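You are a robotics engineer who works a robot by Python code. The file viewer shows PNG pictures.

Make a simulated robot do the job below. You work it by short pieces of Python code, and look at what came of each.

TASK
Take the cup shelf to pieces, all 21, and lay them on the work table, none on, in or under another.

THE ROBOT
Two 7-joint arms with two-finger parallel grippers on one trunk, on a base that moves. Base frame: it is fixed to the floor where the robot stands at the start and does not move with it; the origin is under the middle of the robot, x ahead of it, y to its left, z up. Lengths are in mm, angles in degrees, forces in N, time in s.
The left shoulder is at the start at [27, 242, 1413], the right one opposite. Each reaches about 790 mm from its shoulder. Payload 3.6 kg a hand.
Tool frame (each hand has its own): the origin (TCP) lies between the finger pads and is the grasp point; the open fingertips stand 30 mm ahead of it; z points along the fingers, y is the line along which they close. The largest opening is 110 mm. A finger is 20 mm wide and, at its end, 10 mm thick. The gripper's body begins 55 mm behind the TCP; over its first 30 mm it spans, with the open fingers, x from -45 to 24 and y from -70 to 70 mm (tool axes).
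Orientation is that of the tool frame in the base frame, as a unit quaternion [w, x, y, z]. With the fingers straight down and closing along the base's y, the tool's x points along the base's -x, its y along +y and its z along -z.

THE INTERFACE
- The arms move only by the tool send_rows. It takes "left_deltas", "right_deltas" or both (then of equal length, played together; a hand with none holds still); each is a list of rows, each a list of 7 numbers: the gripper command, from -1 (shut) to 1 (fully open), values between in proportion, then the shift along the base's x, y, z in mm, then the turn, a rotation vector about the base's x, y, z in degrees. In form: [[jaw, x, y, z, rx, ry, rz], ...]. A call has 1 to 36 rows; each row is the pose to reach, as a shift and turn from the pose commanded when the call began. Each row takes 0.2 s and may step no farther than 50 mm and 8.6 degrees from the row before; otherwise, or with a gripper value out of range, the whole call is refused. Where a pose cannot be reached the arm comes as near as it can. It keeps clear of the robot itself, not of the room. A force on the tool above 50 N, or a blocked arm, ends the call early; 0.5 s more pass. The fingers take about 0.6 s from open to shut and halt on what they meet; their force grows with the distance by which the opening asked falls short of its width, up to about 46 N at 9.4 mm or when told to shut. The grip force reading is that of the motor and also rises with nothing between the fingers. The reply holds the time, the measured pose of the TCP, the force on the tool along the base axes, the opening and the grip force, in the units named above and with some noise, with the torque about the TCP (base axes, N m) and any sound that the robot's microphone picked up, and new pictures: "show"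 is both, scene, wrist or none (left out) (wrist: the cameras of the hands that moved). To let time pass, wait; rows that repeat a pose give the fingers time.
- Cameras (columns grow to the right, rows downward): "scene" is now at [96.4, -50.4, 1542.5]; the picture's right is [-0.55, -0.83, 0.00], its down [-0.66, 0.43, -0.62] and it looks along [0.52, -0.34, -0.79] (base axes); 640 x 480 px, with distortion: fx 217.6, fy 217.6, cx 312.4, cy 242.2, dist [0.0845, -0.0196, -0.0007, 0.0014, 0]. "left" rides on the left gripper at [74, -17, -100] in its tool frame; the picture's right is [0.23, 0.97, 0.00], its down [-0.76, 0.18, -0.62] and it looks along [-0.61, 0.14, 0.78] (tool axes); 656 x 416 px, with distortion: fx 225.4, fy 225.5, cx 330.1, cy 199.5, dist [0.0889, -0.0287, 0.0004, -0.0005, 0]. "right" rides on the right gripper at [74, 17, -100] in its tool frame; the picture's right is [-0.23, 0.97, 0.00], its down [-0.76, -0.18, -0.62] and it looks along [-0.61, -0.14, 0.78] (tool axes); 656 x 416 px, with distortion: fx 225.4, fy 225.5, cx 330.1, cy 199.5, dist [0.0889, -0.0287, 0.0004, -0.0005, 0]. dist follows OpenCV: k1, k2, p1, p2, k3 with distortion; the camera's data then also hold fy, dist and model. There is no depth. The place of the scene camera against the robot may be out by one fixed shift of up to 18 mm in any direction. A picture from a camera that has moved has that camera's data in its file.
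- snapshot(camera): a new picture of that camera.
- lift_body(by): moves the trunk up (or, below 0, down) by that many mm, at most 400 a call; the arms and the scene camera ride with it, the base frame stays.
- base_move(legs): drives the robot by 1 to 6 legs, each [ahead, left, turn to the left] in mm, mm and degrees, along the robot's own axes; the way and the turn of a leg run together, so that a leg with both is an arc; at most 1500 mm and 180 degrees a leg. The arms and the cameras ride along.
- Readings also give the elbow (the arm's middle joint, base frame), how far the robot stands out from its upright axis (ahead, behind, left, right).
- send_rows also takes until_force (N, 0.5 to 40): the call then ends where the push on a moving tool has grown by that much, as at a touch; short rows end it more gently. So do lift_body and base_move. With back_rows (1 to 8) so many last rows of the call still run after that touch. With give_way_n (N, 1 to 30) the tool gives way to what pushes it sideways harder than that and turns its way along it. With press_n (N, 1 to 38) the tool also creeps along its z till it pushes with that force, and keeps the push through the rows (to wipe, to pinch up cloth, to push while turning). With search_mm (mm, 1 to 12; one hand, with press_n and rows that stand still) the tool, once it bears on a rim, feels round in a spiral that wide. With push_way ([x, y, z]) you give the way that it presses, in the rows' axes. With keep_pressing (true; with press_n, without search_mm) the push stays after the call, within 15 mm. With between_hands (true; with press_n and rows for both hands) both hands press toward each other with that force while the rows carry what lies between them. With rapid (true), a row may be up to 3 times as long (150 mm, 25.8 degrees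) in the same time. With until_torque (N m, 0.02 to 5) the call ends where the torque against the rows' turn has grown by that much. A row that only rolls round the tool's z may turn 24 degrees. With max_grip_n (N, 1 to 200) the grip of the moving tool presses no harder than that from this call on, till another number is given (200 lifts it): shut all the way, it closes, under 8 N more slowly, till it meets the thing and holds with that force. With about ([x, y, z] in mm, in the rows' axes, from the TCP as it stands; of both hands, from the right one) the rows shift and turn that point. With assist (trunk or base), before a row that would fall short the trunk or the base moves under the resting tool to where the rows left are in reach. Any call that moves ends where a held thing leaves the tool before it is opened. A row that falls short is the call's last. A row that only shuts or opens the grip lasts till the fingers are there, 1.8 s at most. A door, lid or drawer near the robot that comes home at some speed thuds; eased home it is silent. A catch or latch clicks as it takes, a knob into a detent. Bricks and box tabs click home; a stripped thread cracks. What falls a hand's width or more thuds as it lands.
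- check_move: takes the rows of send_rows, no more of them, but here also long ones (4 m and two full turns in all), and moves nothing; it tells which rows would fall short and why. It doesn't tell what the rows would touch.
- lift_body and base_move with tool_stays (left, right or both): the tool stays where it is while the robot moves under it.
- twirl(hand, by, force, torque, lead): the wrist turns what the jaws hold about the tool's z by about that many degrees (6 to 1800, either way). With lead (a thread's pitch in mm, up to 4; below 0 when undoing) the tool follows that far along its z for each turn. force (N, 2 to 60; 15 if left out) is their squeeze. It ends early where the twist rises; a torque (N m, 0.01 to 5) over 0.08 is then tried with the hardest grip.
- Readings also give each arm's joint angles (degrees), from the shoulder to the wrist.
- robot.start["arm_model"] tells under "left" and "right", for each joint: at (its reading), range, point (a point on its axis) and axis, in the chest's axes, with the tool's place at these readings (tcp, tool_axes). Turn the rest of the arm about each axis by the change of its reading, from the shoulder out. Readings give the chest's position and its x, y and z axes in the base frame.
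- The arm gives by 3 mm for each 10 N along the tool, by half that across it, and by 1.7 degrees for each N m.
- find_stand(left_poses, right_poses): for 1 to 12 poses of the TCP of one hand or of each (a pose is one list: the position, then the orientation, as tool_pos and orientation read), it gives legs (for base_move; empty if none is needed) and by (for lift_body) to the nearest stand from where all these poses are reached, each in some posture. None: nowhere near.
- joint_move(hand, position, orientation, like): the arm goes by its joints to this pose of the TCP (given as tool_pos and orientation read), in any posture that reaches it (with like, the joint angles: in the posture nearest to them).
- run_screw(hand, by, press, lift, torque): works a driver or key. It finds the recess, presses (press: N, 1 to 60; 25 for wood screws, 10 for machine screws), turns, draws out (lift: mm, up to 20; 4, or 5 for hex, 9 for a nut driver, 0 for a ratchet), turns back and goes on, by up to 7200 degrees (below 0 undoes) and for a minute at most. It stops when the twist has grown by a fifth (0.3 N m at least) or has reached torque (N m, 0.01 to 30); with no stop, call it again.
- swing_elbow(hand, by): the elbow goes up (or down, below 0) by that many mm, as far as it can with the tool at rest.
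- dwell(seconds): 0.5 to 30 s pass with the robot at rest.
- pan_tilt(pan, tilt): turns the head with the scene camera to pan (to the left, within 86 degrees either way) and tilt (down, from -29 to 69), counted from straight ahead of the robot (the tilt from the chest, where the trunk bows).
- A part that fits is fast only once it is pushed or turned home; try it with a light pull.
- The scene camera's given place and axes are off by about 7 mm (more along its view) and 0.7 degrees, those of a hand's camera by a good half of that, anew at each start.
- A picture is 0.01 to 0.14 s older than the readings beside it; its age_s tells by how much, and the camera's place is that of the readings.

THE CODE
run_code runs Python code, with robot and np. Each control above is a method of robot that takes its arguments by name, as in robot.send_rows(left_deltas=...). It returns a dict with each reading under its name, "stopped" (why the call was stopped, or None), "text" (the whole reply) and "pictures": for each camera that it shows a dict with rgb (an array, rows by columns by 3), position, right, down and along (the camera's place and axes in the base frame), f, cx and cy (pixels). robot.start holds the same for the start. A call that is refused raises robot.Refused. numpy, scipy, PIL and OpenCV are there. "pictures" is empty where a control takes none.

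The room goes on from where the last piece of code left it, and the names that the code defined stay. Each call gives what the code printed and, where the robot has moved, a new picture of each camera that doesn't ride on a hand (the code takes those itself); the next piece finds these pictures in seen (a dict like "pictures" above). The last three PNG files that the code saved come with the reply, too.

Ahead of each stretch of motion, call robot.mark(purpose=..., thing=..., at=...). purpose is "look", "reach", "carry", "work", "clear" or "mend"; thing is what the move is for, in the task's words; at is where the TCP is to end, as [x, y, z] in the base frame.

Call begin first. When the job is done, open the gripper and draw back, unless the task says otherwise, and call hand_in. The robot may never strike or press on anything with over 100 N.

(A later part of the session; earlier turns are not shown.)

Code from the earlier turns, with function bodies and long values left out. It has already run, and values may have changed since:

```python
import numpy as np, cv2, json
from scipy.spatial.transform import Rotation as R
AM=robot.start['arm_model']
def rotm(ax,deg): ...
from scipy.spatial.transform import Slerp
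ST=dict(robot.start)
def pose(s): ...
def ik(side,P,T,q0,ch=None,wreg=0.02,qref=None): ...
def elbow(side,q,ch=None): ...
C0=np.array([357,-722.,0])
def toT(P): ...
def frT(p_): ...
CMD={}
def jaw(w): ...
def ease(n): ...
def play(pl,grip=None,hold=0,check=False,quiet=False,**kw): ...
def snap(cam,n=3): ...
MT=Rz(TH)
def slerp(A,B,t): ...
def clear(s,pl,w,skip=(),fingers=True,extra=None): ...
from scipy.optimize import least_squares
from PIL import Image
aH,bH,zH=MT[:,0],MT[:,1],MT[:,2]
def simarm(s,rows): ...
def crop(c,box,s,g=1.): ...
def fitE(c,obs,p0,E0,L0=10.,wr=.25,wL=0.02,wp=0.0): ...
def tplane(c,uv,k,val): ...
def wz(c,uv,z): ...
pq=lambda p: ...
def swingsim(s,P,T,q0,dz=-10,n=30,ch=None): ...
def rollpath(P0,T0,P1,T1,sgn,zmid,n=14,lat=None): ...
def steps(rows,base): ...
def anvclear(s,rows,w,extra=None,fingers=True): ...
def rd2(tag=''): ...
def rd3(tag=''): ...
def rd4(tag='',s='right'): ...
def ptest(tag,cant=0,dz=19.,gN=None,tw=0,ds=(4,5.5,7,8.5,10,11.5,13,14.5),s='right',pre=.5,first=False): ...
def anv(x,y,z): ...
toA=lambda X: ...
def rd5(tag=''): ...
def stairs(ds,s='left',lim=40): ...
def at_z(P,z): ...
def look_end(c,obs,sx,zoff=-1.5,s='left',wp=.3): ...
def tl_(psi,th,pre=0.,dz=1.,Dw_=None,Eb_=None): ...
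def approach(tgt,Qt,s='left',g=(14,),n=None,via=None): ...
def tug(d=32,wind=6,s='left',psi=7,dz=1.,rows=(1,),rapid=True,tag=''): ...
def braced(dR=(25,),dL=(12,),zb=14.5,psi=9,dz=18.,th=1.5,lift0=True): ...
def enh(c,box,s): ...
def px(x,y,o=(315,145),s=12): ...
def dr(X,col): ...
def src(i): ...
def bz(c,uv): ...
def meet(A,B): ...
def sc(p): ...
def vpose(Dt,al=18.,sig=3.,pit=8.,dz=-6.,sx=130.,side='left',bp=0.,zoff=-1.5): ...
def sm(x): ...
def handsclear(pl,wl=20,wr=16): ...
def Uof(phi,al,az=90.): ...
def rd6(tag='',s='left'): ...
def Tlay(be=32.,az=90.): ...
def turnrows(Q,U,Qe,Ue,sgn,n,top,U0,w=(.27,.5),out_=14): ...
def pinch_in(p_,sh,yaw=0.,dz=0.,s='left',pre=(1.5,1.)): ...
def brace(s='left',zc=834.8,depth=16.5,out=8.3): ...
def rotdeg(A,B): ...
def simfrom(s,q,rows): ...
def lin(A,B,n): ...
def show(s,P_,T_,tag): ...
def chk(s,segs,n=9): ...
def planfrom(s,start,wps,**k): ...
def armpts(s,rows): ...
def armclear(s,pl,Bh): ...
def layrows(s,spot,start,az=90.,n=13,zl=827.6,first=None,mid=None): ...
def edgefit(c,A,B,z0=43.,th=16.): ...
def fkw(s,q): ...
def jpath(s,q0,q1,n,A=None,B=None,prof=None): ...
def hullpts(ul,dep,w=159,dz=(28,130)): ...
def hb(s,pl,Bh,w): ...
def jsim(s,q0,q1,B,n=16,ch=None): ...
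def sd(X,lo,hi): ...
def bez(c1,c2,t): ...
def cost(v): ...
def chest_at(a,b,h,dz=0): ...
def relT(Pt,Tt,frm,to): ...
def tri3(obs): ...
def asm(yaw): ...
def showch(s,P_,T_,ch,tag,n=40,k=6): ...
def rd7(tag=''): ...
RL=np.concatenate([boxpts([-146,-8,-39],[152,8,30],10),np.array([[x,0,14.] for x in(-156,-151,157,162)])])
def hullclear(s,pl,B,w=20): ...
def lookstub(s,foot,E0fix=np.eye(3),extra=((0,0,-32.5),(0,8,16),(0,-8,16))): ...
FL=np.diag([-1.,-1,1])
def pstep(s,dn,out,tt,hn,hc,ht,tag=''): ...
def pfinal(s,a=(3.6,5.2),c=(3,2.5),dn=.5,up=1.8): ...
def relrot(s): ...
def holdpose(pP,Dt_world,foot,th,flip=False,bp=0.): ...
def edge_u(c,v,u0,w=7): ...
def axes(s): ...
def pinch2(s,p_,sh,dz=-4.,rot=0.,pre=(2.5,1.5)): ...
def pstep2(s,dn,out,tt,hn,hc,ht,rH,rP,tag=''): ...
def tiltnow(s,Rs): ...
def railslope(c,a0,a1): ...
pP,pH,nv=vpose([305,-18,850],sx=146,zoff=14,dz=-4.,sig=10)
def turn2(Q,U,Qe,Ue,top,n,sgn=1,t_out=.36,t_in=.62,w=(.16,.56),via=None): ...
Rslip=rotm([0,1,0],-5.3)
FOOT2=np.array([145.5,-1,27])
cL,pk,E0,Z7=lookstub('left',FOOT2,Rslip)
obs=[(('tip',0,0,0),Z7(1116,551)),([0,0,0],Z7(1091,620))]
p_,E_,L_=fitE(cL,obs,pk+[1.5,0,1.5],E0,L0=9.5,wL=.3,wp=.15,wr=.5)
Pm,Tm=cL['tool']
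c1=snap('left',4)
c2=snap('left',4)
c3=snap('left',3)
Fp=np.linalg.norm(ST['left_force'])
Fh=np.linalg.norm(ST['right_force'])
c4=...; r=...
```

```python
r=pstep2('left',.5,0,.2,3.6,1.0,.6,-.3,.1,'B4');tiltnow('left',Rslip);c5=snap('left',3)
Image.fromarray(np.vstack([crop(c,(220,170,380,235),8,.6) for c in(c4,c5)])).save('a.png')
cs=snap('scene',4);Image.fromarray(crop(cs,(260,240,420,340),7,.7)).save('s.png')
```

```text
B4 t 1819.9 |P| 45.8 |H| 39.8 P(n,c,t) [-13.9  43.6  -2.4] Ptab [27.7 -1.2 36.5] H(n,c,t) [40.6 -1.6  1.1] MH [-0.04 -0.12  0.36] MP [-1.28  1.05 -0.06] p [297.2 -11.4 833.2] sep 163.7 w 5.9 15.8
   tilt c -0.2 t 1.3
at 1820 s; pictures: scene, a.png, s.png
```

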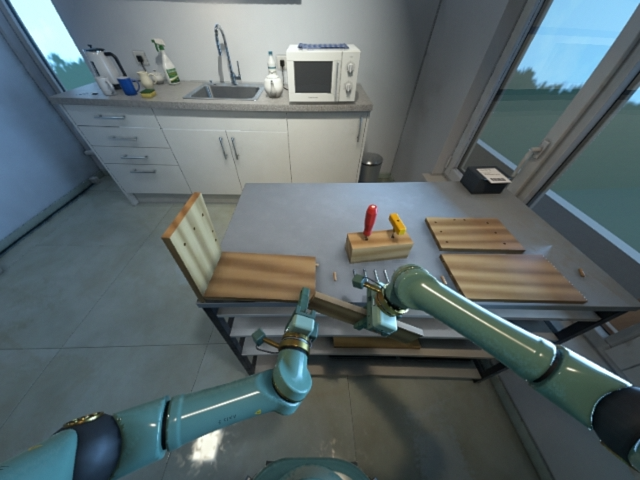

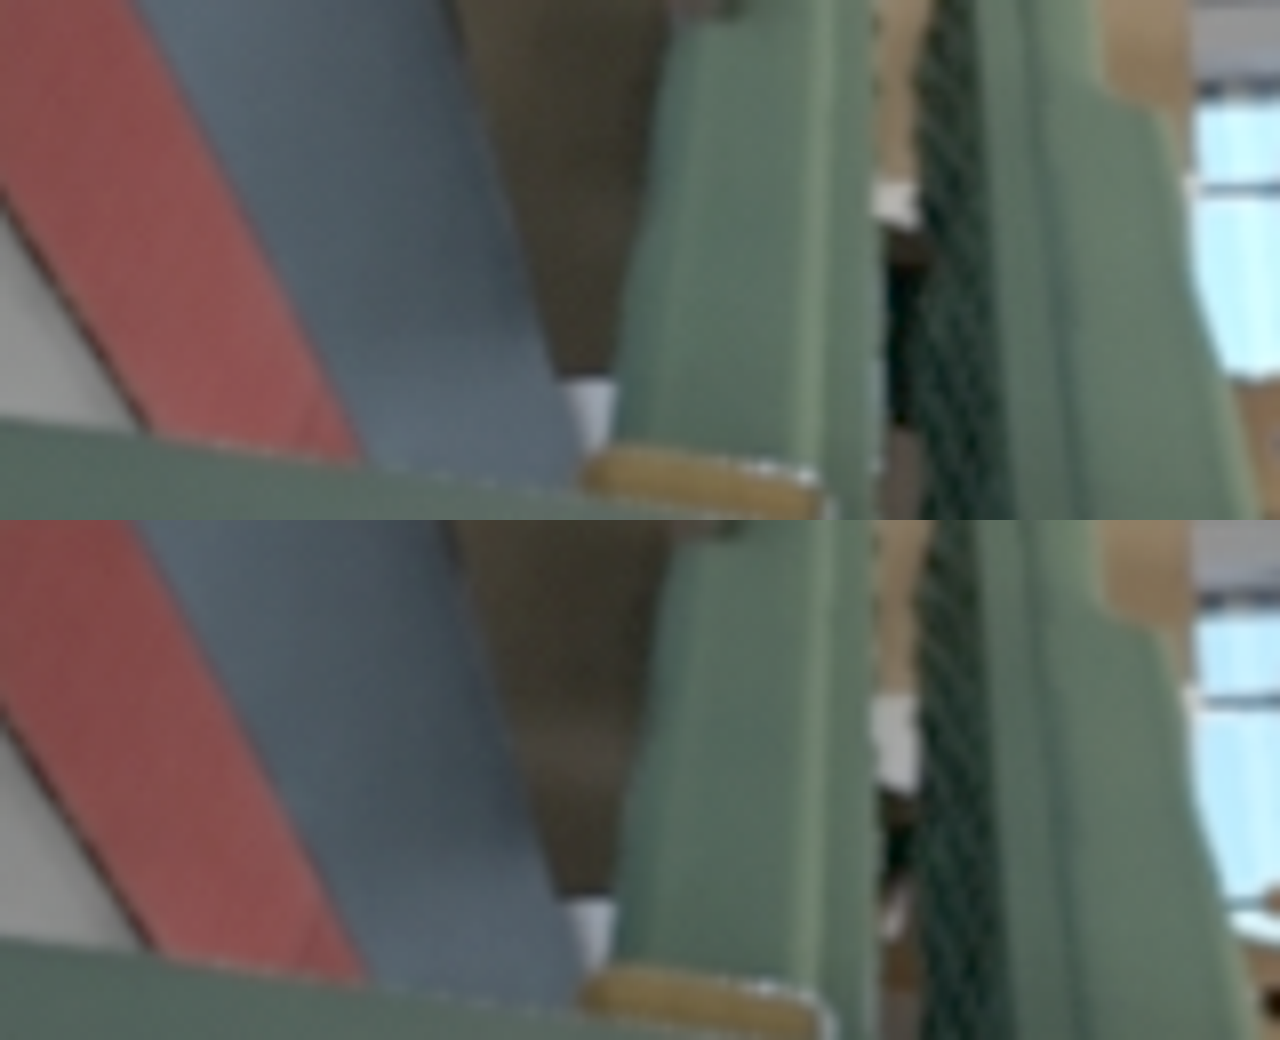

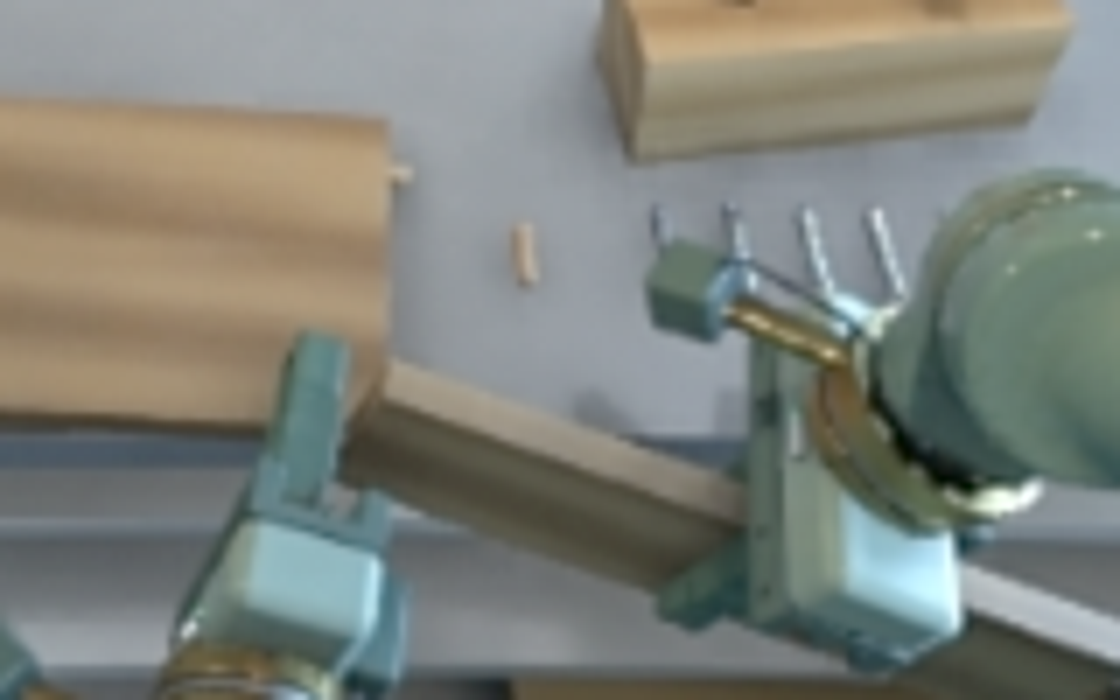

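```python
P,T=CMD['left'];Q,U=CMD['right'];n_,c_,t_,e_,w_=axes('left')
r=play({'left':[(P-zH*1.1,T),(P-zH*1.15,T),(P-zH*1.15,T)],'right':[(Q-c_*3.2+n_*.3,U),(Q-c_*3.8-n_*1.2,U),(Q-c_*4.2-n_*2.2,U)]},quiet=True);print(r['stopped']);rd6('B5','left');tiltnow('left',Rslip);c6=snap('left',3)
Image.fromarray(np.vstack([crop(c,(220,170,380,235),8,.6) for c in(c5,c6)])).save('a.png')
```

```text
None
B5 t 1820.9 |P| 47.9 |H| 41.3 P(n,c,t) [-15.5  45.3  -2.1] Ptab [29.8 -1.  37.5] H(n,c,t) [42.  -0.5  3.3] MH [ 0.01 -0.12  0.39] MP [-1.36  1.   -0.06] p [297.  -11.4 832.8] sep 164.5 w 5.2 15.9
   tilt c -0.1 t 1.3
at 1821 s; pictures: scene, a.png
```

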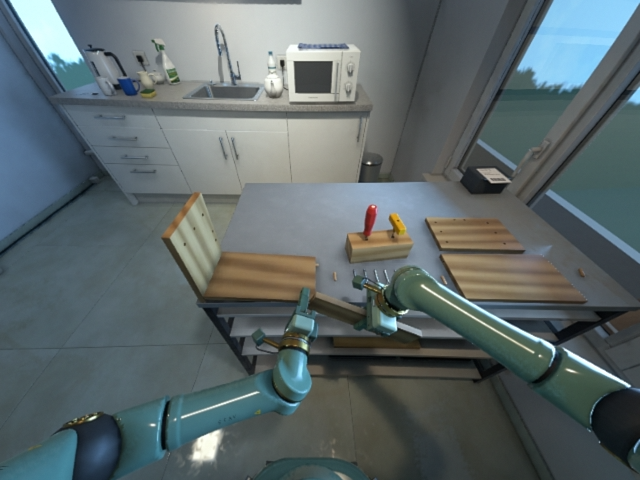

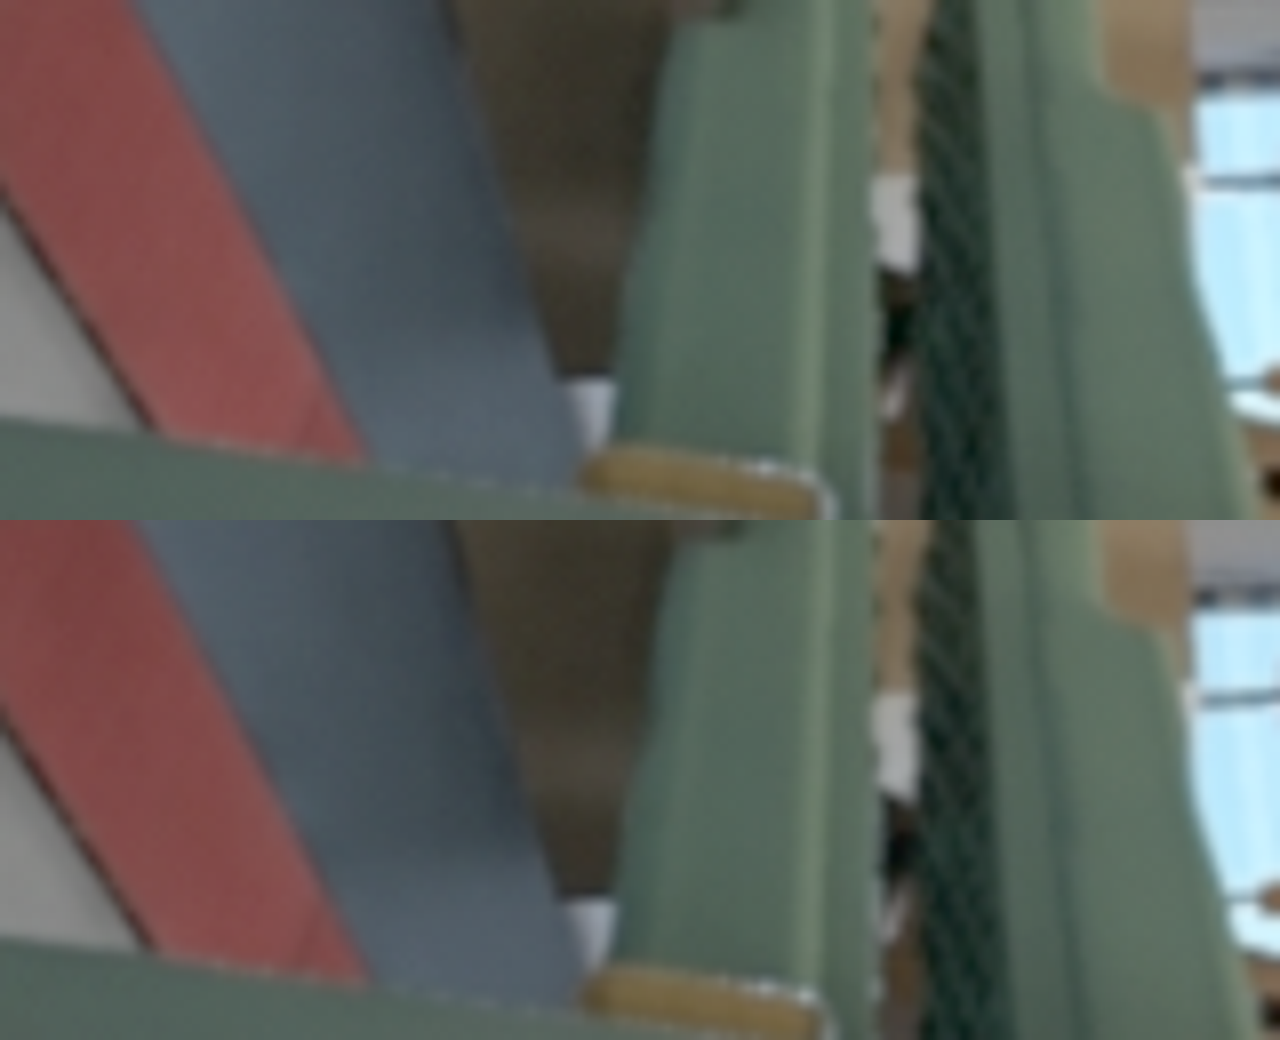

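```python
def holdflat(Dt,roll,al=18.,sig=10.,dz=-2.,foot=None,Rs=None,side='left',flip=True):
    pP,pH,n=vpose(Dt,al=al,sx=146,zoff=14,dz=dz,sig=sig,side=side)
    U=pH[1]@FL if flip else pH[1]
    sg=1 if (rotm(n,20)@U[:,2]-U[:,2])@bH>0 else -1
    U=rotm(n,sg*roll)@U@Rs.T
    return pP,(frT(Dt)-U@foot,U),n
for roll in(60,75,90,105):
    pP_,pH_,n_=holdflat([303,-18,850],roll,foot=FOOT2,Rs=Rslip)
    showch('right',pH_[0],pH_[1],None,'roll %d %s z %s'%(roll,toT(pH_[0]).round(),(MT.T@pH_[1][:,2]).round(2)),n=40,k=4)
    print('   ',chk('right',[(CMD['right'][0]+zH*30-bH*20,CMD['right'][1]),pH_],n=12)[:300])
```

```text
roll 60 [441. -54. 812.] z [-0.09  0.89 -0.44]
     (34, [55, 35, -110, 110, 0, -94, -109], [716, -225, 1029])
     (34, [36, 37, -88, 110, -11, -83, -128], [725, -288, 988])
     (34, [35, 37, -87, 110, 122, 82, 4], [725, -291, 985])
     (34, [13, 32, -59, 110, 122, 67, -9], [701, -373, 943])
    every row is in reach
roll 75 [440. -55. 809.] z [ 0.    0.98 -0.22]
     (43, [22, 31, -77, 101, -35, -82, -126], [694, -338, 948])
     (43, [20, 30, -74, 101, 97, 80, 7], [692, -346, 944])
     (43, [10, 26, -60, 101, 96, 69, 5], [676, -389, 929])
     (43, [7, 25, -56, 101, 95, 65, 5], [668, -402, 925])
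    right hand would fall short: row 24 (row 24: the arm would meet the robot's body; short by 2.0 mm and 6.0 degrees; another posture of the arm reaches the last pose; with assist the robot looks for a place from which the rows are in reach)
roll 90 [439. -56. 805.] z [0.09 1.   0.03]
     (45, [14, 22, -67, 88, 73, 82, 16], [651, -373, 922])
     (45, [14, 22, -68, 88, 73, 83, 16], [652, -371, 923])
     (44, [11, 21, -62, 88, -65, -78, -119], [646, -386, 919])
     (42, [8, 19, -58, 88, -70, -74, -120], [638, -400, 916])
    right hand would fall short: row 22, 23, 24 (row 22: the arm would meet the robot's body; short by 3.0 mm and 7.0 degrees; another posture of the arm reaches the last pose; with assist the robot looks for a place from which the rows are in reach)
roll 105 [438. -55. 802.] z [0.16 0.95 0.27]
     (37, [15, 14, -67, 70, 52, 96, 22], [609, -364, 914])
     (37, [14, 14, -65, 70, 51, 94, 23], [607, -368, 913])
     (36, [14, 13, -64, 70, -74, -94, -100], [606, -371, 912])
     (34, [9, 11, -56, 70, 45, 87, 28], [595, -390, 908])
    right hand would fall short: row 21, 22, 23, 24 (row 21: the arm would meet the robot's body; short by 3.0 mm and 8.0 degrees; another posture of the arm reaches the last pose; with assist the robot looks for a place from which the rows are in reach)
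at 1821 s; pictures: scene
```

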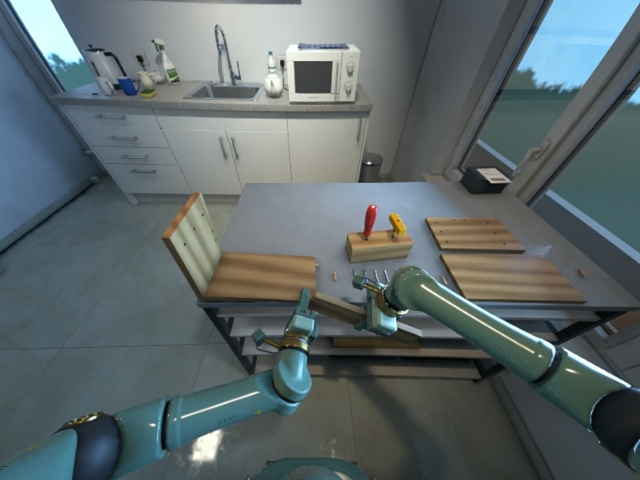

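```python
P,T=CMD['left'];Q,U=CMD['right'];Pm,Tm=pose('left');Qm,Um=pose('right');n_,c_,t_,e_,w_=axes('left')
Ph=Pm+zH*24+n_*34
robot.mark(purpose='mend',thing='dowel in the rail',at=Ph.round().tolist())
rl=[(P+(Pm-P)*.15,T),(P+(Pm-P)*.5,T),(Pm+zH*2,T),(Pm+zH*6.5,T),(Pm+zH*12+n_*6,T),(Pm+zH*19+n_*21,T),(Ph,T)]
rr=[(Q+(Qm-Q)*.55,slerp(U,Um,.55)),(Qm+zH*1,Um),(Qm+zH*3+n_*.5,Um),(Qm+zH*6.5,Um),(Qm+zH*12-n_*5,Um),(Qm+zH*22-n_*16-bH*3,Um),(Qm+zH*34-n_*30-bH*8,Um)]
r=play({'left':rl,'right':rr},grip={'left':[-1,-1,-1,jaw(11),jaw(17),jaw(20)]},quiet=True);print(r['stopped'],'short' in r['text'],ST['right_joint angles']);rd7()
cL,pk,E0,Z7=lookstub('left',FOOT2,Rslip);cr=snap('right',6)
Image.fromarray(crop(cL,(200,80,480,260),5,.6)).save('b.png');Image.fromarray(crop(cr,(200,0,440,260),4,.7)).save('r.png')
```

```text
None False [35.5, 41.8, -51.5, 104.6, 85.5, -84.9, 169.2]
 1822.8 R [-0.5  0.2 -3.4] [ 0.    0.   -0.01] L [-0.3  0.  -0.3] [0.01 0.   0.04] pR [483.5 -58.4 813. ] pL [266.3  -5.1 866.8] w 20.2 15.8
pk [-81.5   2.7 -17. ]
(0, 0, 0) [ 967. 1090.]
(10, 0, 0) [ 981. 1039.]
(0, 0, -32.5) [1269. 1165.]
(0, 8, 16) [840. 985.]
(0, -8, 16) [ 794. 1130.]
at 1823 s; pictures: scene, a.png, b.png, r.png
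```

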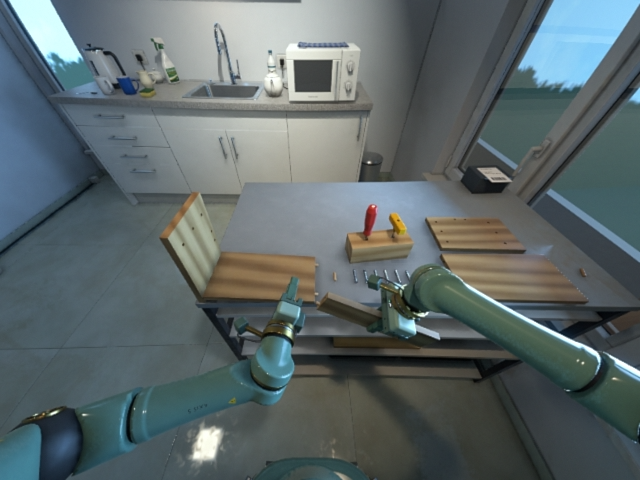

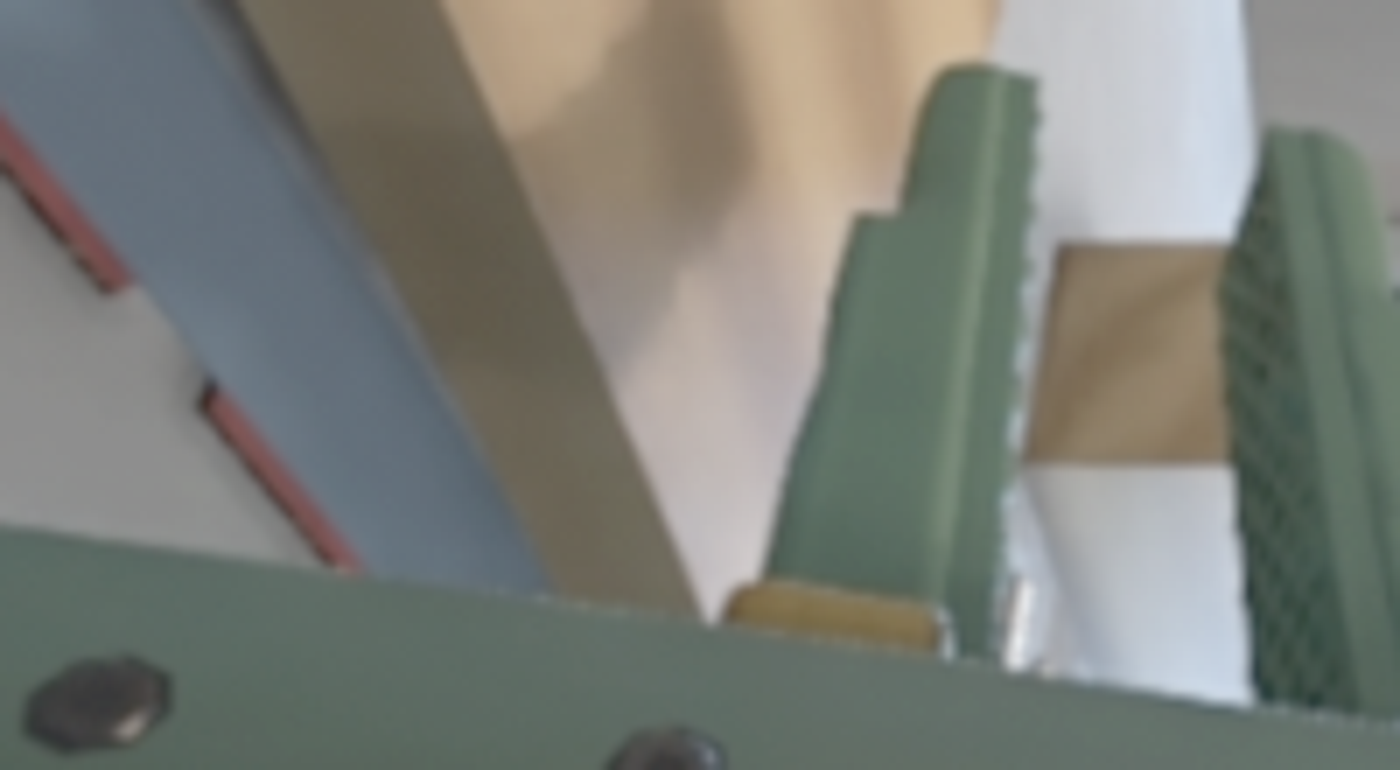

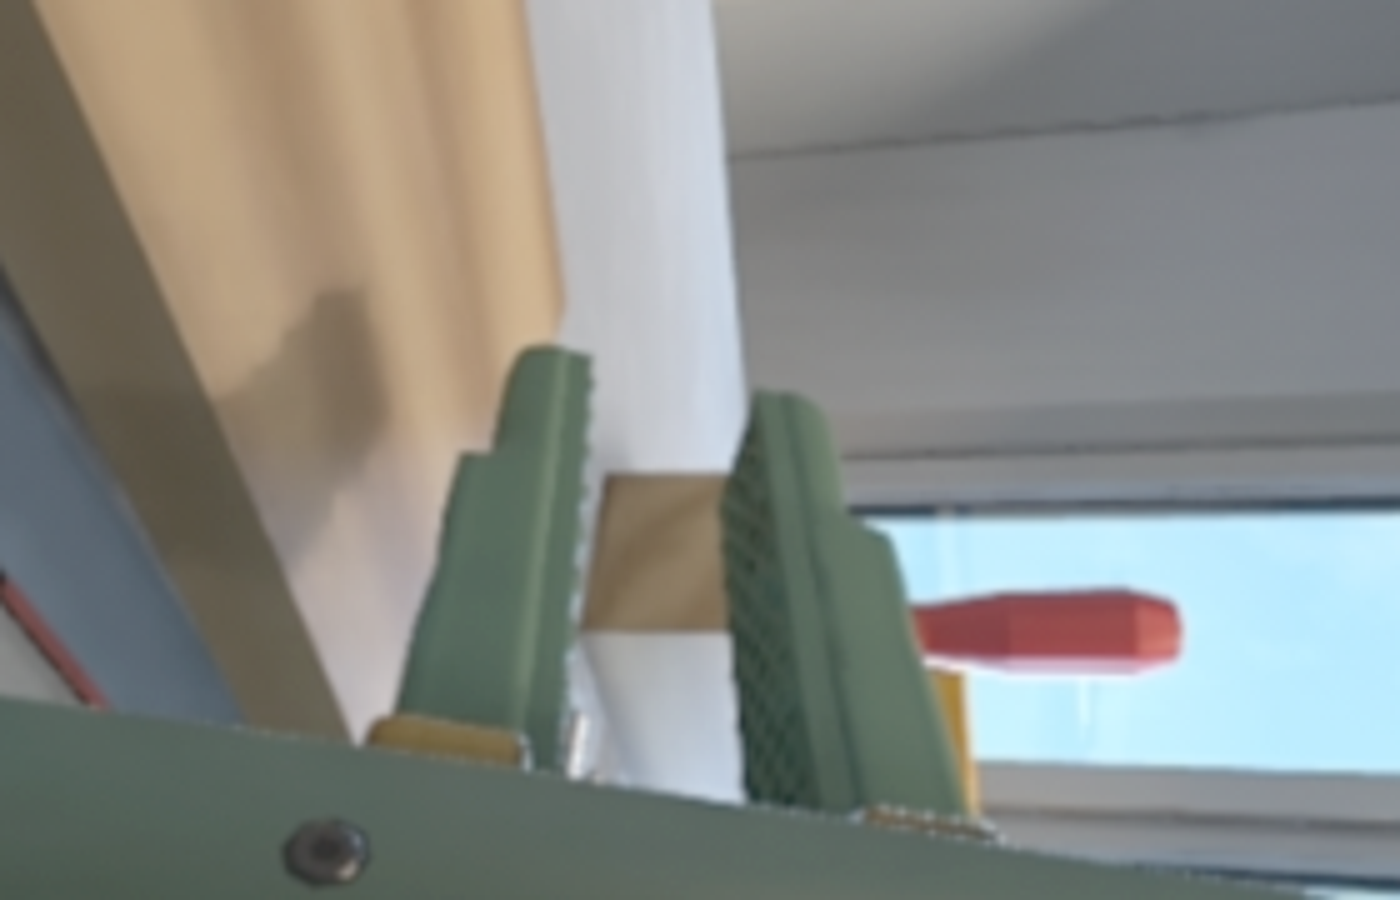

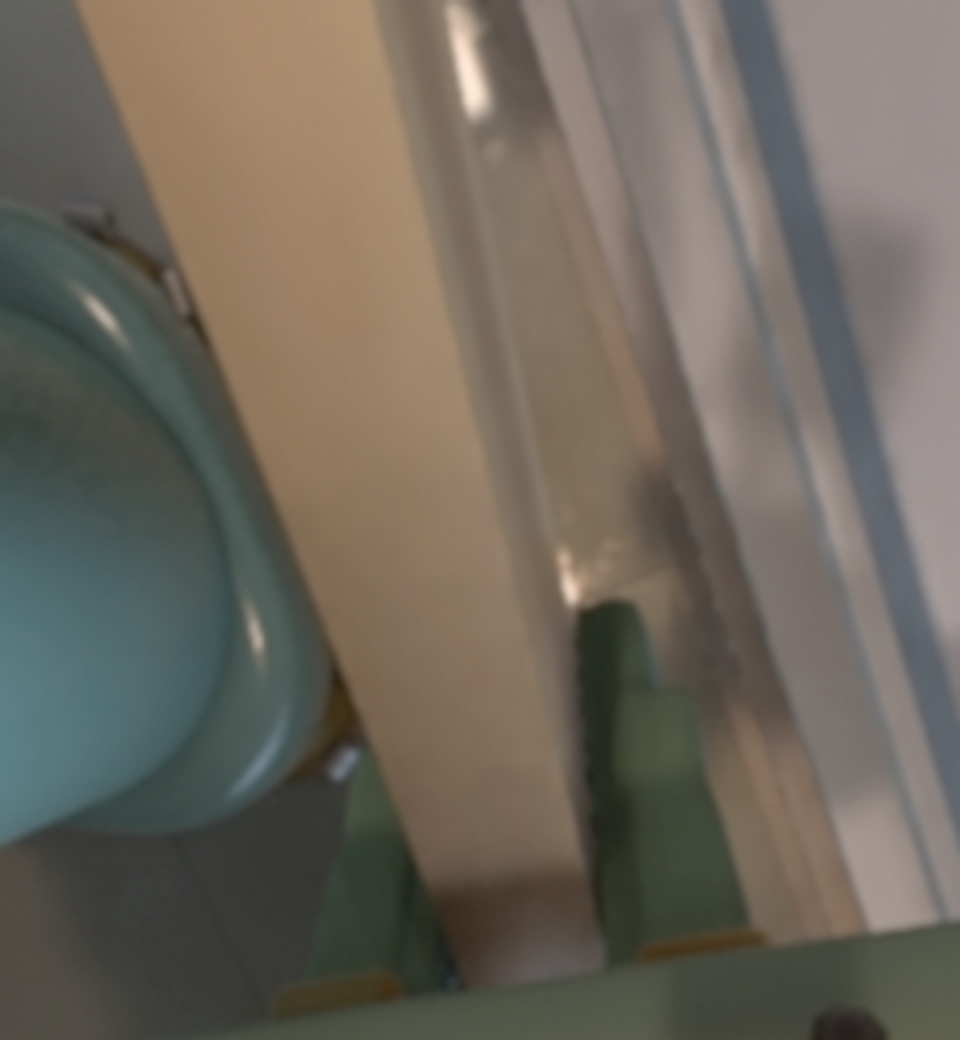

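```python
railslope(cr,219,292)
Rslip=rotm([0,1,0],-3.8);FOOT2=np.array([146.,-1,22.5]);RL2=(RL-np.array([152,0,14.]))@Rslip.T+FOOT2
pP,pH,nv=holdflat([303,-22,852],92,al=24,sig=10,dz=1.,foot=FOOT2,Rs=Rslip);Pp=pP[0]+nv*16
print(toT(pH[0]).round(),(MT.T@pH[1]).round(2),handsclear({'left':[pP],'right':[pH]}))
qa=np.array(ST['right_joint angles'])
Hpre=(pH[0]-nv*25-bH*25+zH*30,pH[1])
qb,e=ik('right',*Hpre,np.array([14,22,-67,88,73,82,16.]));print(qb.round(),e)
rg=np.array(AM['right']['range']);RP=np.array([[x,0,z] for x in(-160,-80,0,80,158) for z in(-38,32)],float)@Rslip.T
HsR=np.array([[x,y,z] for x in(-45,24) for y in(-70,70) for z in(-55,-85)]+[[92,17,-100]],float)
def bez(c1,c2,t): return (1-t)**3*qa+3*t*(1-t)**2*c1+3*t*t*(1-t)*c2+t**3*qb
ts=np.linspace(0,1,17)
def cost(v):
    c1,c2=v[:7],v[7:];r=[];prev=None
    for t in ts:
        q=bez(c1,c2,t);p_,t_=fkw('right',q);X=((np.r_[RP,HsR]@t_.T+p_)-C0)@MT;m=min(30,12+200*min(t,1-t))
        r+=list(np.maximum(0,m-sd(X,[-500,-2,0],[1500,900,815]))*1.5)+list(np.maximum(0,X[:,1]-95))
        r+=list(np.maximum(0,325+min(40,300*min(t,1-t))-X[:,0]))+list(np.maximum(0,-235-X[:,1]))
        r+=list(np.maximum(0,min(10,2+60*t)-(q-rg[:,0]))*3)+list(np.maximum(0,min(10,2+60*t)-(rg[:,1]-q))*3)
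        if prev is not None: r+=list((p_-prev[0])*.25)+list(np.degrees(R.from_matrix(t_@prev[1].T).as_rotvec())*.6)+list((q-prev[2])*.35)
        prev=(p_,t_,q)
    return np.array(r)
v0=np.r_[qa+(qb-qa)/3+[10,30,0,20,0,0,0],qa+(qb-qa)*2/3+[10,30,0,20,0,0,0]]
so=least_squares(cost,v0,max_nfev=60);c1_,c2_=so.x[:7],so.x[7:];print(so.cost)
for t in ts:
    q=bez(c1_,c2_,t);p_,t_=fkw('right',q);X=((RP@t_.T+p_)-C0)@MT
    print(q.round().astype(int),toT(p_).round(),(MT.T@t_[:,2]).round(2),(MT.T@t_[:,0]).round(2),X.min(0).round(),X.max(0).round(),toT(elbow('right',q)).round())
```

```text
slope 2.48 deg, z0 -39.6 res 0.06
[433. -58. 793.] [[-0.91  0.39  0.13]
 [ 0.09 -0.1   0.99]
 [ 0.4   0.91  0.06]] [19]
[  9.  25. -67.  93.  67.  88.  19.] 0.0015306517245663332
632.4377951514883
[ 36  42 -52 105  86 -85 169] [482. -58. 815.] [-0.39  0.06 -0.92] [-0.91  0.16  0.39] [324. -86. 732.] [643. -32. 903.] [ 751. -283. 1007.]
[ 33  47 -50 105  85 -74 160] [501. -57. 814.] [-0.45  0.13 -0.88] [-0.88  0.12  0.46] [345. -82. 720.] [660. -32. 913.] [ 772. -300. 1017.]
[ 30  51 -49 106  84 -64 152] [514. -57. 814.] [-0.51  0.19 -0.84] [-0.84  0.08  0.53] [361. -80. 710.] [671. -36. 923.] [ 788. -316. 1026.]
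[ 27  54 -49 107  84 -53 144] [522. -59. 815.] [-0.56  0.26 -0.78] [-0.8   0.04  0.59] [373. -78. 702.] [675. -41. 931.] [ 800. -332. 1033.]
[ 23  57 -49 108  83 -42 136] [526. -62. 815.] [-0.61  0.33 -0.72] [-0.76 -0.01  0.65] [381. -77. 696.] [675. -48. 939.] [ 809. -345. 1039.]
[ 20  58 -49 108  83 -31 128] [526. -65. 816.] [-0.65  0.41 -0.65] [-0.72 -0.05  0.69] [387. -85. 691.] [671. -48. 944.] [ 814. -357. 1042.]
[ 17  59 -50 108  83 -20 120] [526. -69. 817.] [-0.67  0.48 -0.57] [-0.68 -0.09  0.72] [391. -97. 688.] [666. -43. 948.] [ 817. -367. 1043.]
[ 14  59 -51 109  82  -9 112] [524. -72. 817.] [-0.67  0.56 -0.49] [-0.65 -0.13  0.75] [ 394. -109.  686.] [659. -39. 950.] [ 817. -377. 1041.]
[ 11  59 -52 108  82   2 104] [523. -75. 817.] [-0.65  0.65 -0.4 ] [-0.63 -0.16  0.76] [ 397. -119.  686.] [654. -35. 949.] [ 815. -385. 1036.]
[  9  57 -53 108  81  13  96] [522. -78. 816.] [-0.6   0.73 -0.32] [-0.63 -0.19  0.75] [ 398. -128.  687.] [650. -32. 945.] [ 810. -393. 1028.]
[  7  55 -55 107  80  24  87] [521. -81. 813.] [-0.54  0.81 -0.25] [-0.64 -0.2   0.74] [ 398. -135.  688.] [648. -32. 939.] [ 802. -400. 1017.]
[  6  52 -56 106  79  35  77] [519. -84. 810.] [-0.45  0.87 -0.18] [-0.67 -0.2   0.72] [ 396. -140.  691.] [646. -34. 930.] [ 791. -406. 1004.]
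[  5  48 -58 104  77  46  67] [516. -87. 807.] [-0.34  0.93 -0.12] [-0.71 -0.18  0.68] [ 390. -141.  695.] [645. -39. 919.] [ 776. -410.  988.]
[  5  43 -60 102  75  57  57] [510. -90. 804.] [-0.23  0.97 -0.07] [-0.77 -0.13  0.63] [ 381. -138.  701.] [641. -48. 907.] [ 756. -412.  971.]
[  5  38 -62  99  73  67  45] [498. -92. 803.] [-0.11  0.99 -0.02] [-0.82 -0.07  0.57] [ 366. -131.  711.] [633. -58. 894.] [ 732. -411.  953.]
[  7  32 -64  96  70  78  32] [481. -91. 805.] [0.01 1.   0.02] [-0.87  0.    0.49] [ 341. -140.  726.] [622. -48. 883.] [ 702. -405.  936.]
[  9  25 -67  93  67  88  19] [456. -87. 813.] [0.13 0.99 0.06] [-0.91  0.09  0.4 ] [ 307. -150.  746.] [606. -30. 878.] [ 666. -394.  922.]
at 1823 s; pictures: none, as the robot has not moved
```

```python
def resample(dn_,n,sp=36,sr=7.):
    cum=np.r_[0,np.cumsum([max(np.linalg.norm(b[0]-a[0])/sp,np.degrees(R.from_matrix(b[1]@a[1].T).magnitude())/sr,1e-6) for a,b in zip(dn_[:-1],dn_[1:])])]
    sl=Slerp(cum,R.from_matrix([x[1] for x in dn_]));PP=np.array([x[0] for x in dn_])
    if n is None: n=int(np.ceil(cum[-1]*1.2))
    return [(np.array([np.interp(u,cum,PP[:,k]) for k in range(3)]),sl(min(u,cum[-1])).as_matrix()) for u in ease(n)[0]*cum[-1]]
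def bezrows(s,f,A,B,m=61):
    F0=fkw(s,f(0));F1=fkw(s,f(1));out=[]
    dA=R.from_matrix(A[1]@F0[1].T).as_rotvec();dB=R.from_matrix(B[1]@F1[1].T).as_rotvec()
    for t in np.linspace(0,1,m):
        p_,t_=fkw(s,f(t));out.append((p_+(A[0]-F0[0])*(1-t)+(B[0]-F1[0])*t,R.from_rotvec(dA*(1-t)+dB*t).as_matrix()@t_))
    return out
D_=bezrows('right',lambda t:bez(c1_,c2_,t),CMD['right'],Hpre)
pr=resample(D_+lin(Hpre,pH,12),24);pr+=[pr[-1]]*4
P,T=CMD['left'];Pw=Pp+nv*55-zH*12
pL=planfrom('left',(P,T),[(Pw,pP[1])],n=12);pL+=[pL[-1]]*9;pL+=planfrom('left',pL[-1],[(Pp,pP[1])],n=7)
pl={'left':pL,'right':pr};print(steps(pr,CMD['right']),play(pl,check=True))
print(hullclear('left',pl,RL2,20),handsclear(pl),clear('right',pr,16,extra=RL2),clear('left',pL,20))
print([x[0].round().astype(int).tolist() for x in simarm('right',pr)][::3])
```

```text
(17, np.float64(6.4)) every row is in reach
[48, 54, 63, 75, 88, 98, 106, 114, 121, 127, 130, 131, 129, 125, 119, 112, 102, 86, 69, 53, 44, 34, 23, 11, 3, 4, 4, 3] [140, 152, 170, 191, 211, 222, 225, 225, 226, 227, 228, 229, 229, 230, 224, 205, 183, 160, 134, 108, 93, 84, 74, 63, 53, 44, 37, 34] {'board2': (13, 23), 'table': (19, 23), 'shelves': (33, 27)} {'board2': (17, 27), 'table': (34, 27)}
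[[35, 42, -51, 105, 86, -84, 168], [27, 48, -44, 106, 84, -69, 153], [11, 52, -34, 108, 84, -43, 127], [-4, 47, -27, 108, 89, -18, 97], [-18, 22, -8, 107, 107, -19, 54], [-21, -9, 7, 102, 119, -30, 18], [-21, -22, 7, 96, 152, -31, -36], [-17, -22, 3, 90, 163, -31, -56], [-15, -22, 3, 87, 163, -32, -56], [-15, -22, 3, 87, 163, -32, -56]]
at 1823 s; pictures: scene
```

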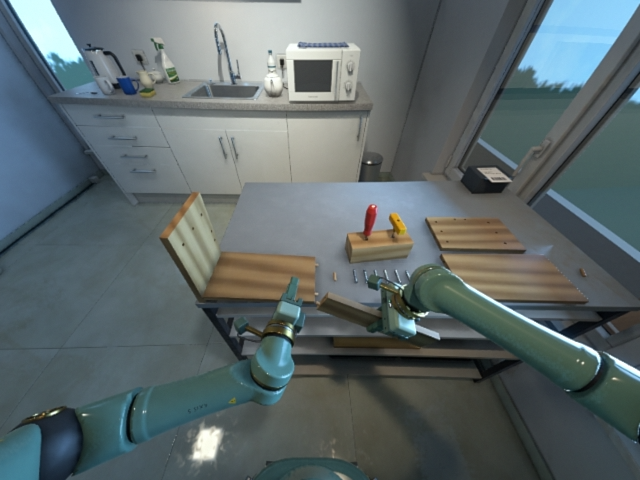

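```python
Uup=rotm(aH,25)@pH[1];print((MT.T@Uup[:,2]).round(2))
probe=pr[:24]+lin(pH,(pH[0],Uup),5)
t1=play({'right':probe},check=True);print(t1[:250])
Pp2=Pp-pP[1][:,2]*7
pL=planfrom('left',(P,T),[(Pw,pP[1])],n=12);pL+=[pL[-1]]*9;pL+=planfrom('left',pL[-1],[(Pp2,pP[1])],n=7)
pl={'left':pL,'right':pr};t=play(pl,check=True);print(t,hullclear('left',pl,RL2,20)[-6:])
if 'short' not in t1 and 'short' not in t:
    robot.mark(purpose='reach',thing='dowel in the rail',at=Pp2.round().tolist())
    r=play(pl,quiet=True);print(r['stopped'],'short' in r['text'],ST['right_joint angles'],ST['left_joint angles']);rd7()
    cL,pk,E0,Z7=lookstub('left',FOOT2,Rslip)
    cs=snap('scene',4);Image.fromarray(crop(cs,(240,240,440,380),6,.7)).save('s.png')
```

```text
[0.13 0.87 0.47]
every row is in reach
every row is in reach [23, 12, 6, 9, 10, 10]
None False [-9.0, -2.7, -25.1, 82.6, 36.9, 47.7, 48.0] [29.0, 21.9, -78.1, 100.9, -34.6, -80.7, 1.6]
 1829.2 R [ 0.1  0.9 -3.5] [-0.02 -0.01 -0.02] L [0.  0.6 0.9] [-0.05 -0.04  0.  ] pR [433.9 -59.  791.5] pL [280.4 -24.5 860.9] w 20.2 15.8
pk [-24.7   0.9   5.4]
(0, 0, 0) [1061.  551.]
(10, 0, 0) [1083.  475.]
(0, 0, -32.5) [977. 825.]
(0, 8, 16) [1167.  471.]
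(0, -8, 16) [1019.  428.]
at 1829 s; pictures: scene, a.png, s.png
```

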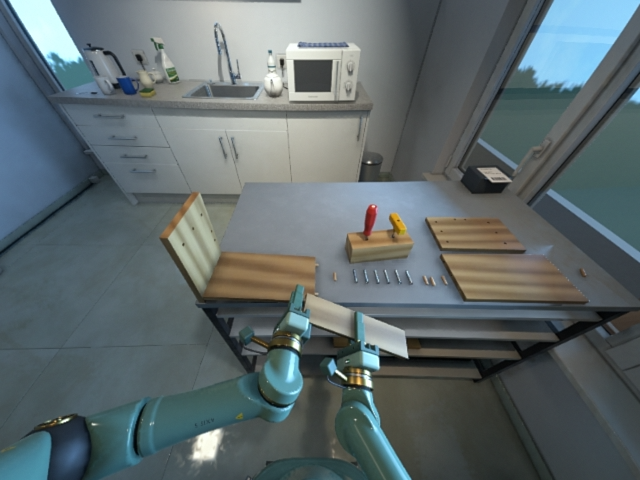

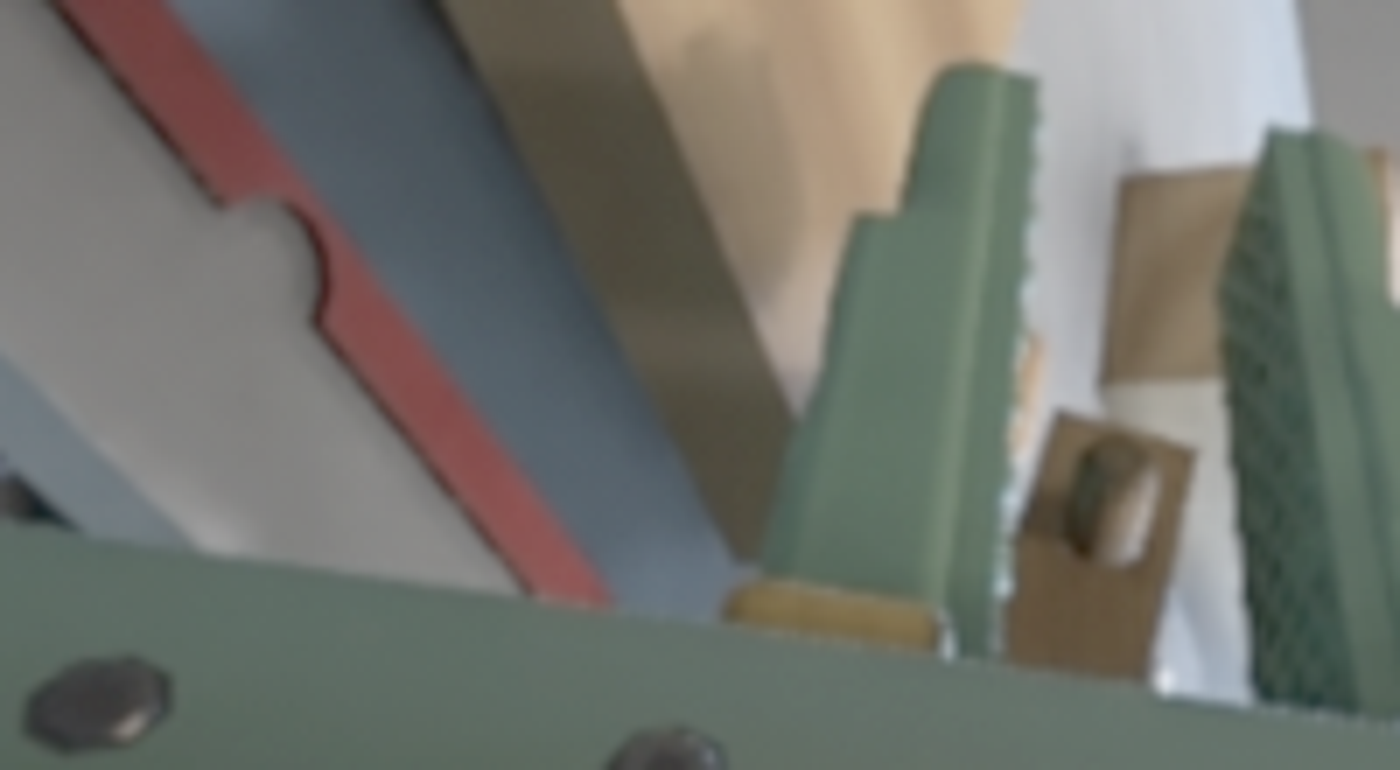

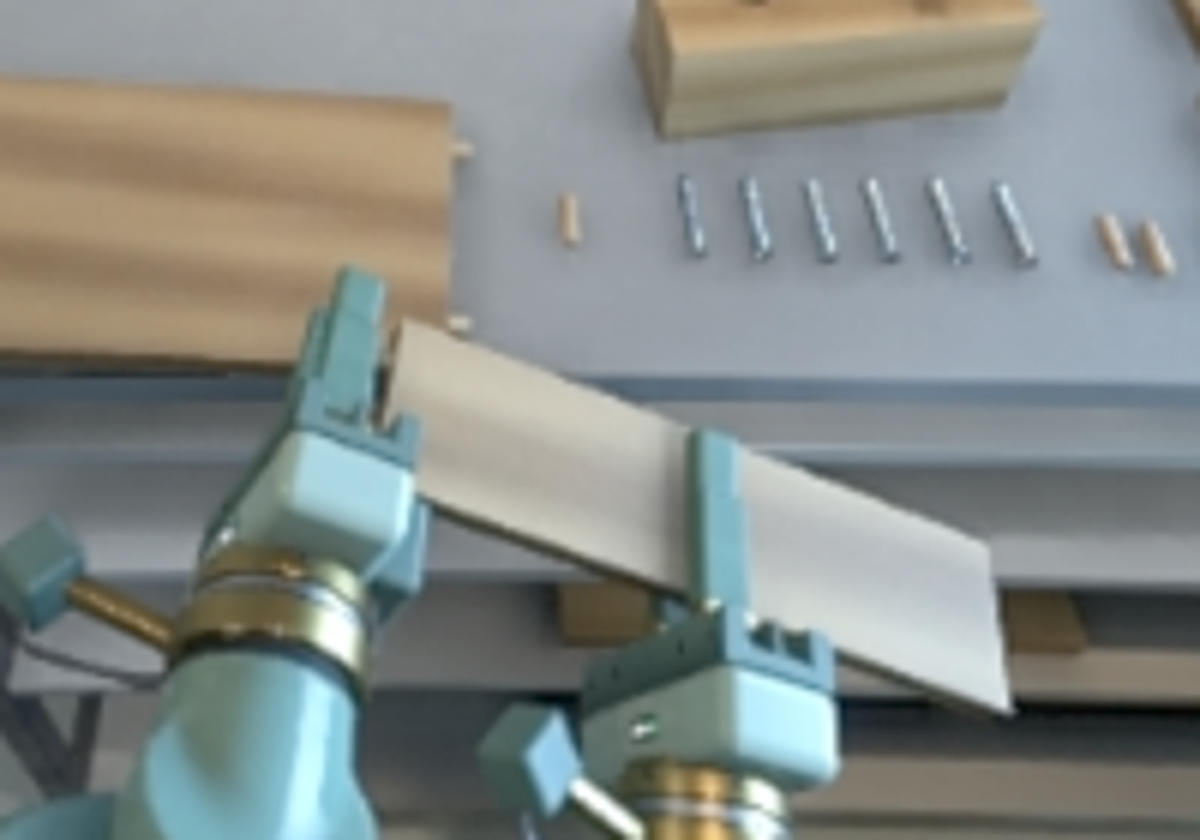

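```python
obs=[(('tip',0,0,0),Z7(1119,461)),([0,0,0],Z7(1099,535)),([0,-8,16],Z7(1058,410)),([0,8,16],Z7(1196,452))]
p_,E_,L_=fitE(cL,obs,pk+[1,2,1],E0,L0=9.5,wL=.2,wp=.15,wr=.4)
Pm,Tm=cL['tool'];print('foot',toT(Pm+Tm@p_).round(1),'edge',[wz(cL,Z7(*q),z).round(1).tolist() for q,z in[((616,0),822),((797,420),819),((735,560),801)]],'table',[wz(cL,Z7(*q),801).round(1).tolist() for q in[(470,75),(640,385)]]);tiltnow('left',Rslip)
Q,U=CMD['right'];n_,c_,t_,e_,w_=axes('left')
seq=[(Q-zH*8,U),(Q-zH*18,U),(Q-zH*18-n_*8-c_*4,U),(Q-zH*18-n_*22-c_*10,U),(Q-zH*18-n_*35-c_*14,rotm(w_,-3)@U)]
print(play({'right':seq},check=True),clear('right',seq,16,extra=RL2))
```

```text
p [-24.2   4.4   8.3] rot [-0.   0.6 -0.1] L 9.5 res [ 0.1  0.  -0.1 -0.4 -0.6  0.1  0.6  0.2]
foot [305.  -19.8 853.9] edge [[252.0, -2.8, 822.0], [302.6, -4.0, 819.0], [327.4, -2.5, 801.0]] table [[260.5, 2.5, 801.0], [299.0, -0.5, 801.0]]
   tilt c 0.2 t 0.1
every row is in reach {'board2': (6, 2), 'table': (10, 3), 'shelves': (24, 4)}
at 1829 s; pictures: scene
```

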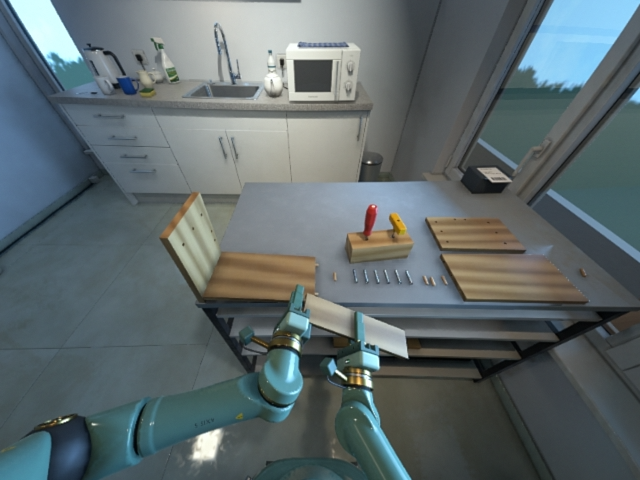

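```python
BIAS={s:np.array(ST[s+'_force']) for s in('left','right')}
robot.mark(purpose='reach',thing='dowel in the rail',at=(CMD['left'][0]-nv*14).round().tolist())
r=pinch2('left',p_-[0,1,0],-zH*5-bH*2.2-aH*4,dz=1.5,rot=0.,pre=(2.5,1.5));tiltnow('left',Rslip)
if r and 5.4<ST['left_gripper_width']<6.8:
    robot.mark(purpose='work',thing='dowel in the rail',at=(CMD['left'][0]-zH*12).round().tolist())
    r=brace('left',zc=837.5,depth=14,out=7.0);tiltnow('left',Rslip)
c1=snap('left',4);Image.fromarray(crop(c1,(220,130,380,240),8,.6)).save('a.png');print(ST['right_joint angles'])
```

```text
shut t 1831.5 |P| 8.5 |H| 9.5 P(n,c,t) [ 7.9 -1.9 -1.5] Ptab [-8.1  0.3  2.6] H(n,c,t) [-8.   2.1 -0.3] MH [-0.01 -0.08  0.17] MP [-0.02 -0.06  0.06] p [290.9 -21.  853.9] sep 161.2 w 5.8 15.8
   tilt c 0.2 t 0.6
None False gap 16.4 Fn 8.0 Hc 2.0
press t 1833.1 |P| 33.6 |H| 4.6 P(n,c,t) [ 7.  31.3 -6.4] Ptab [ 6.2 -2.4 32.9] H(n,c,t) [2.  0.6 2.6] MH [-0.15 -0.23 -0.2 ] MP [-0.77  0.09 -0.08] p [290.9 -22.5 836.2] sep 160.3 w 5.8 15.8
   tilt c 0.4 t 1.1
[-6.0, -2.0, -27.8, 75.2, 35.4, 54.3, 48.8]
at 1833 s; pictures: scene, a.png
```

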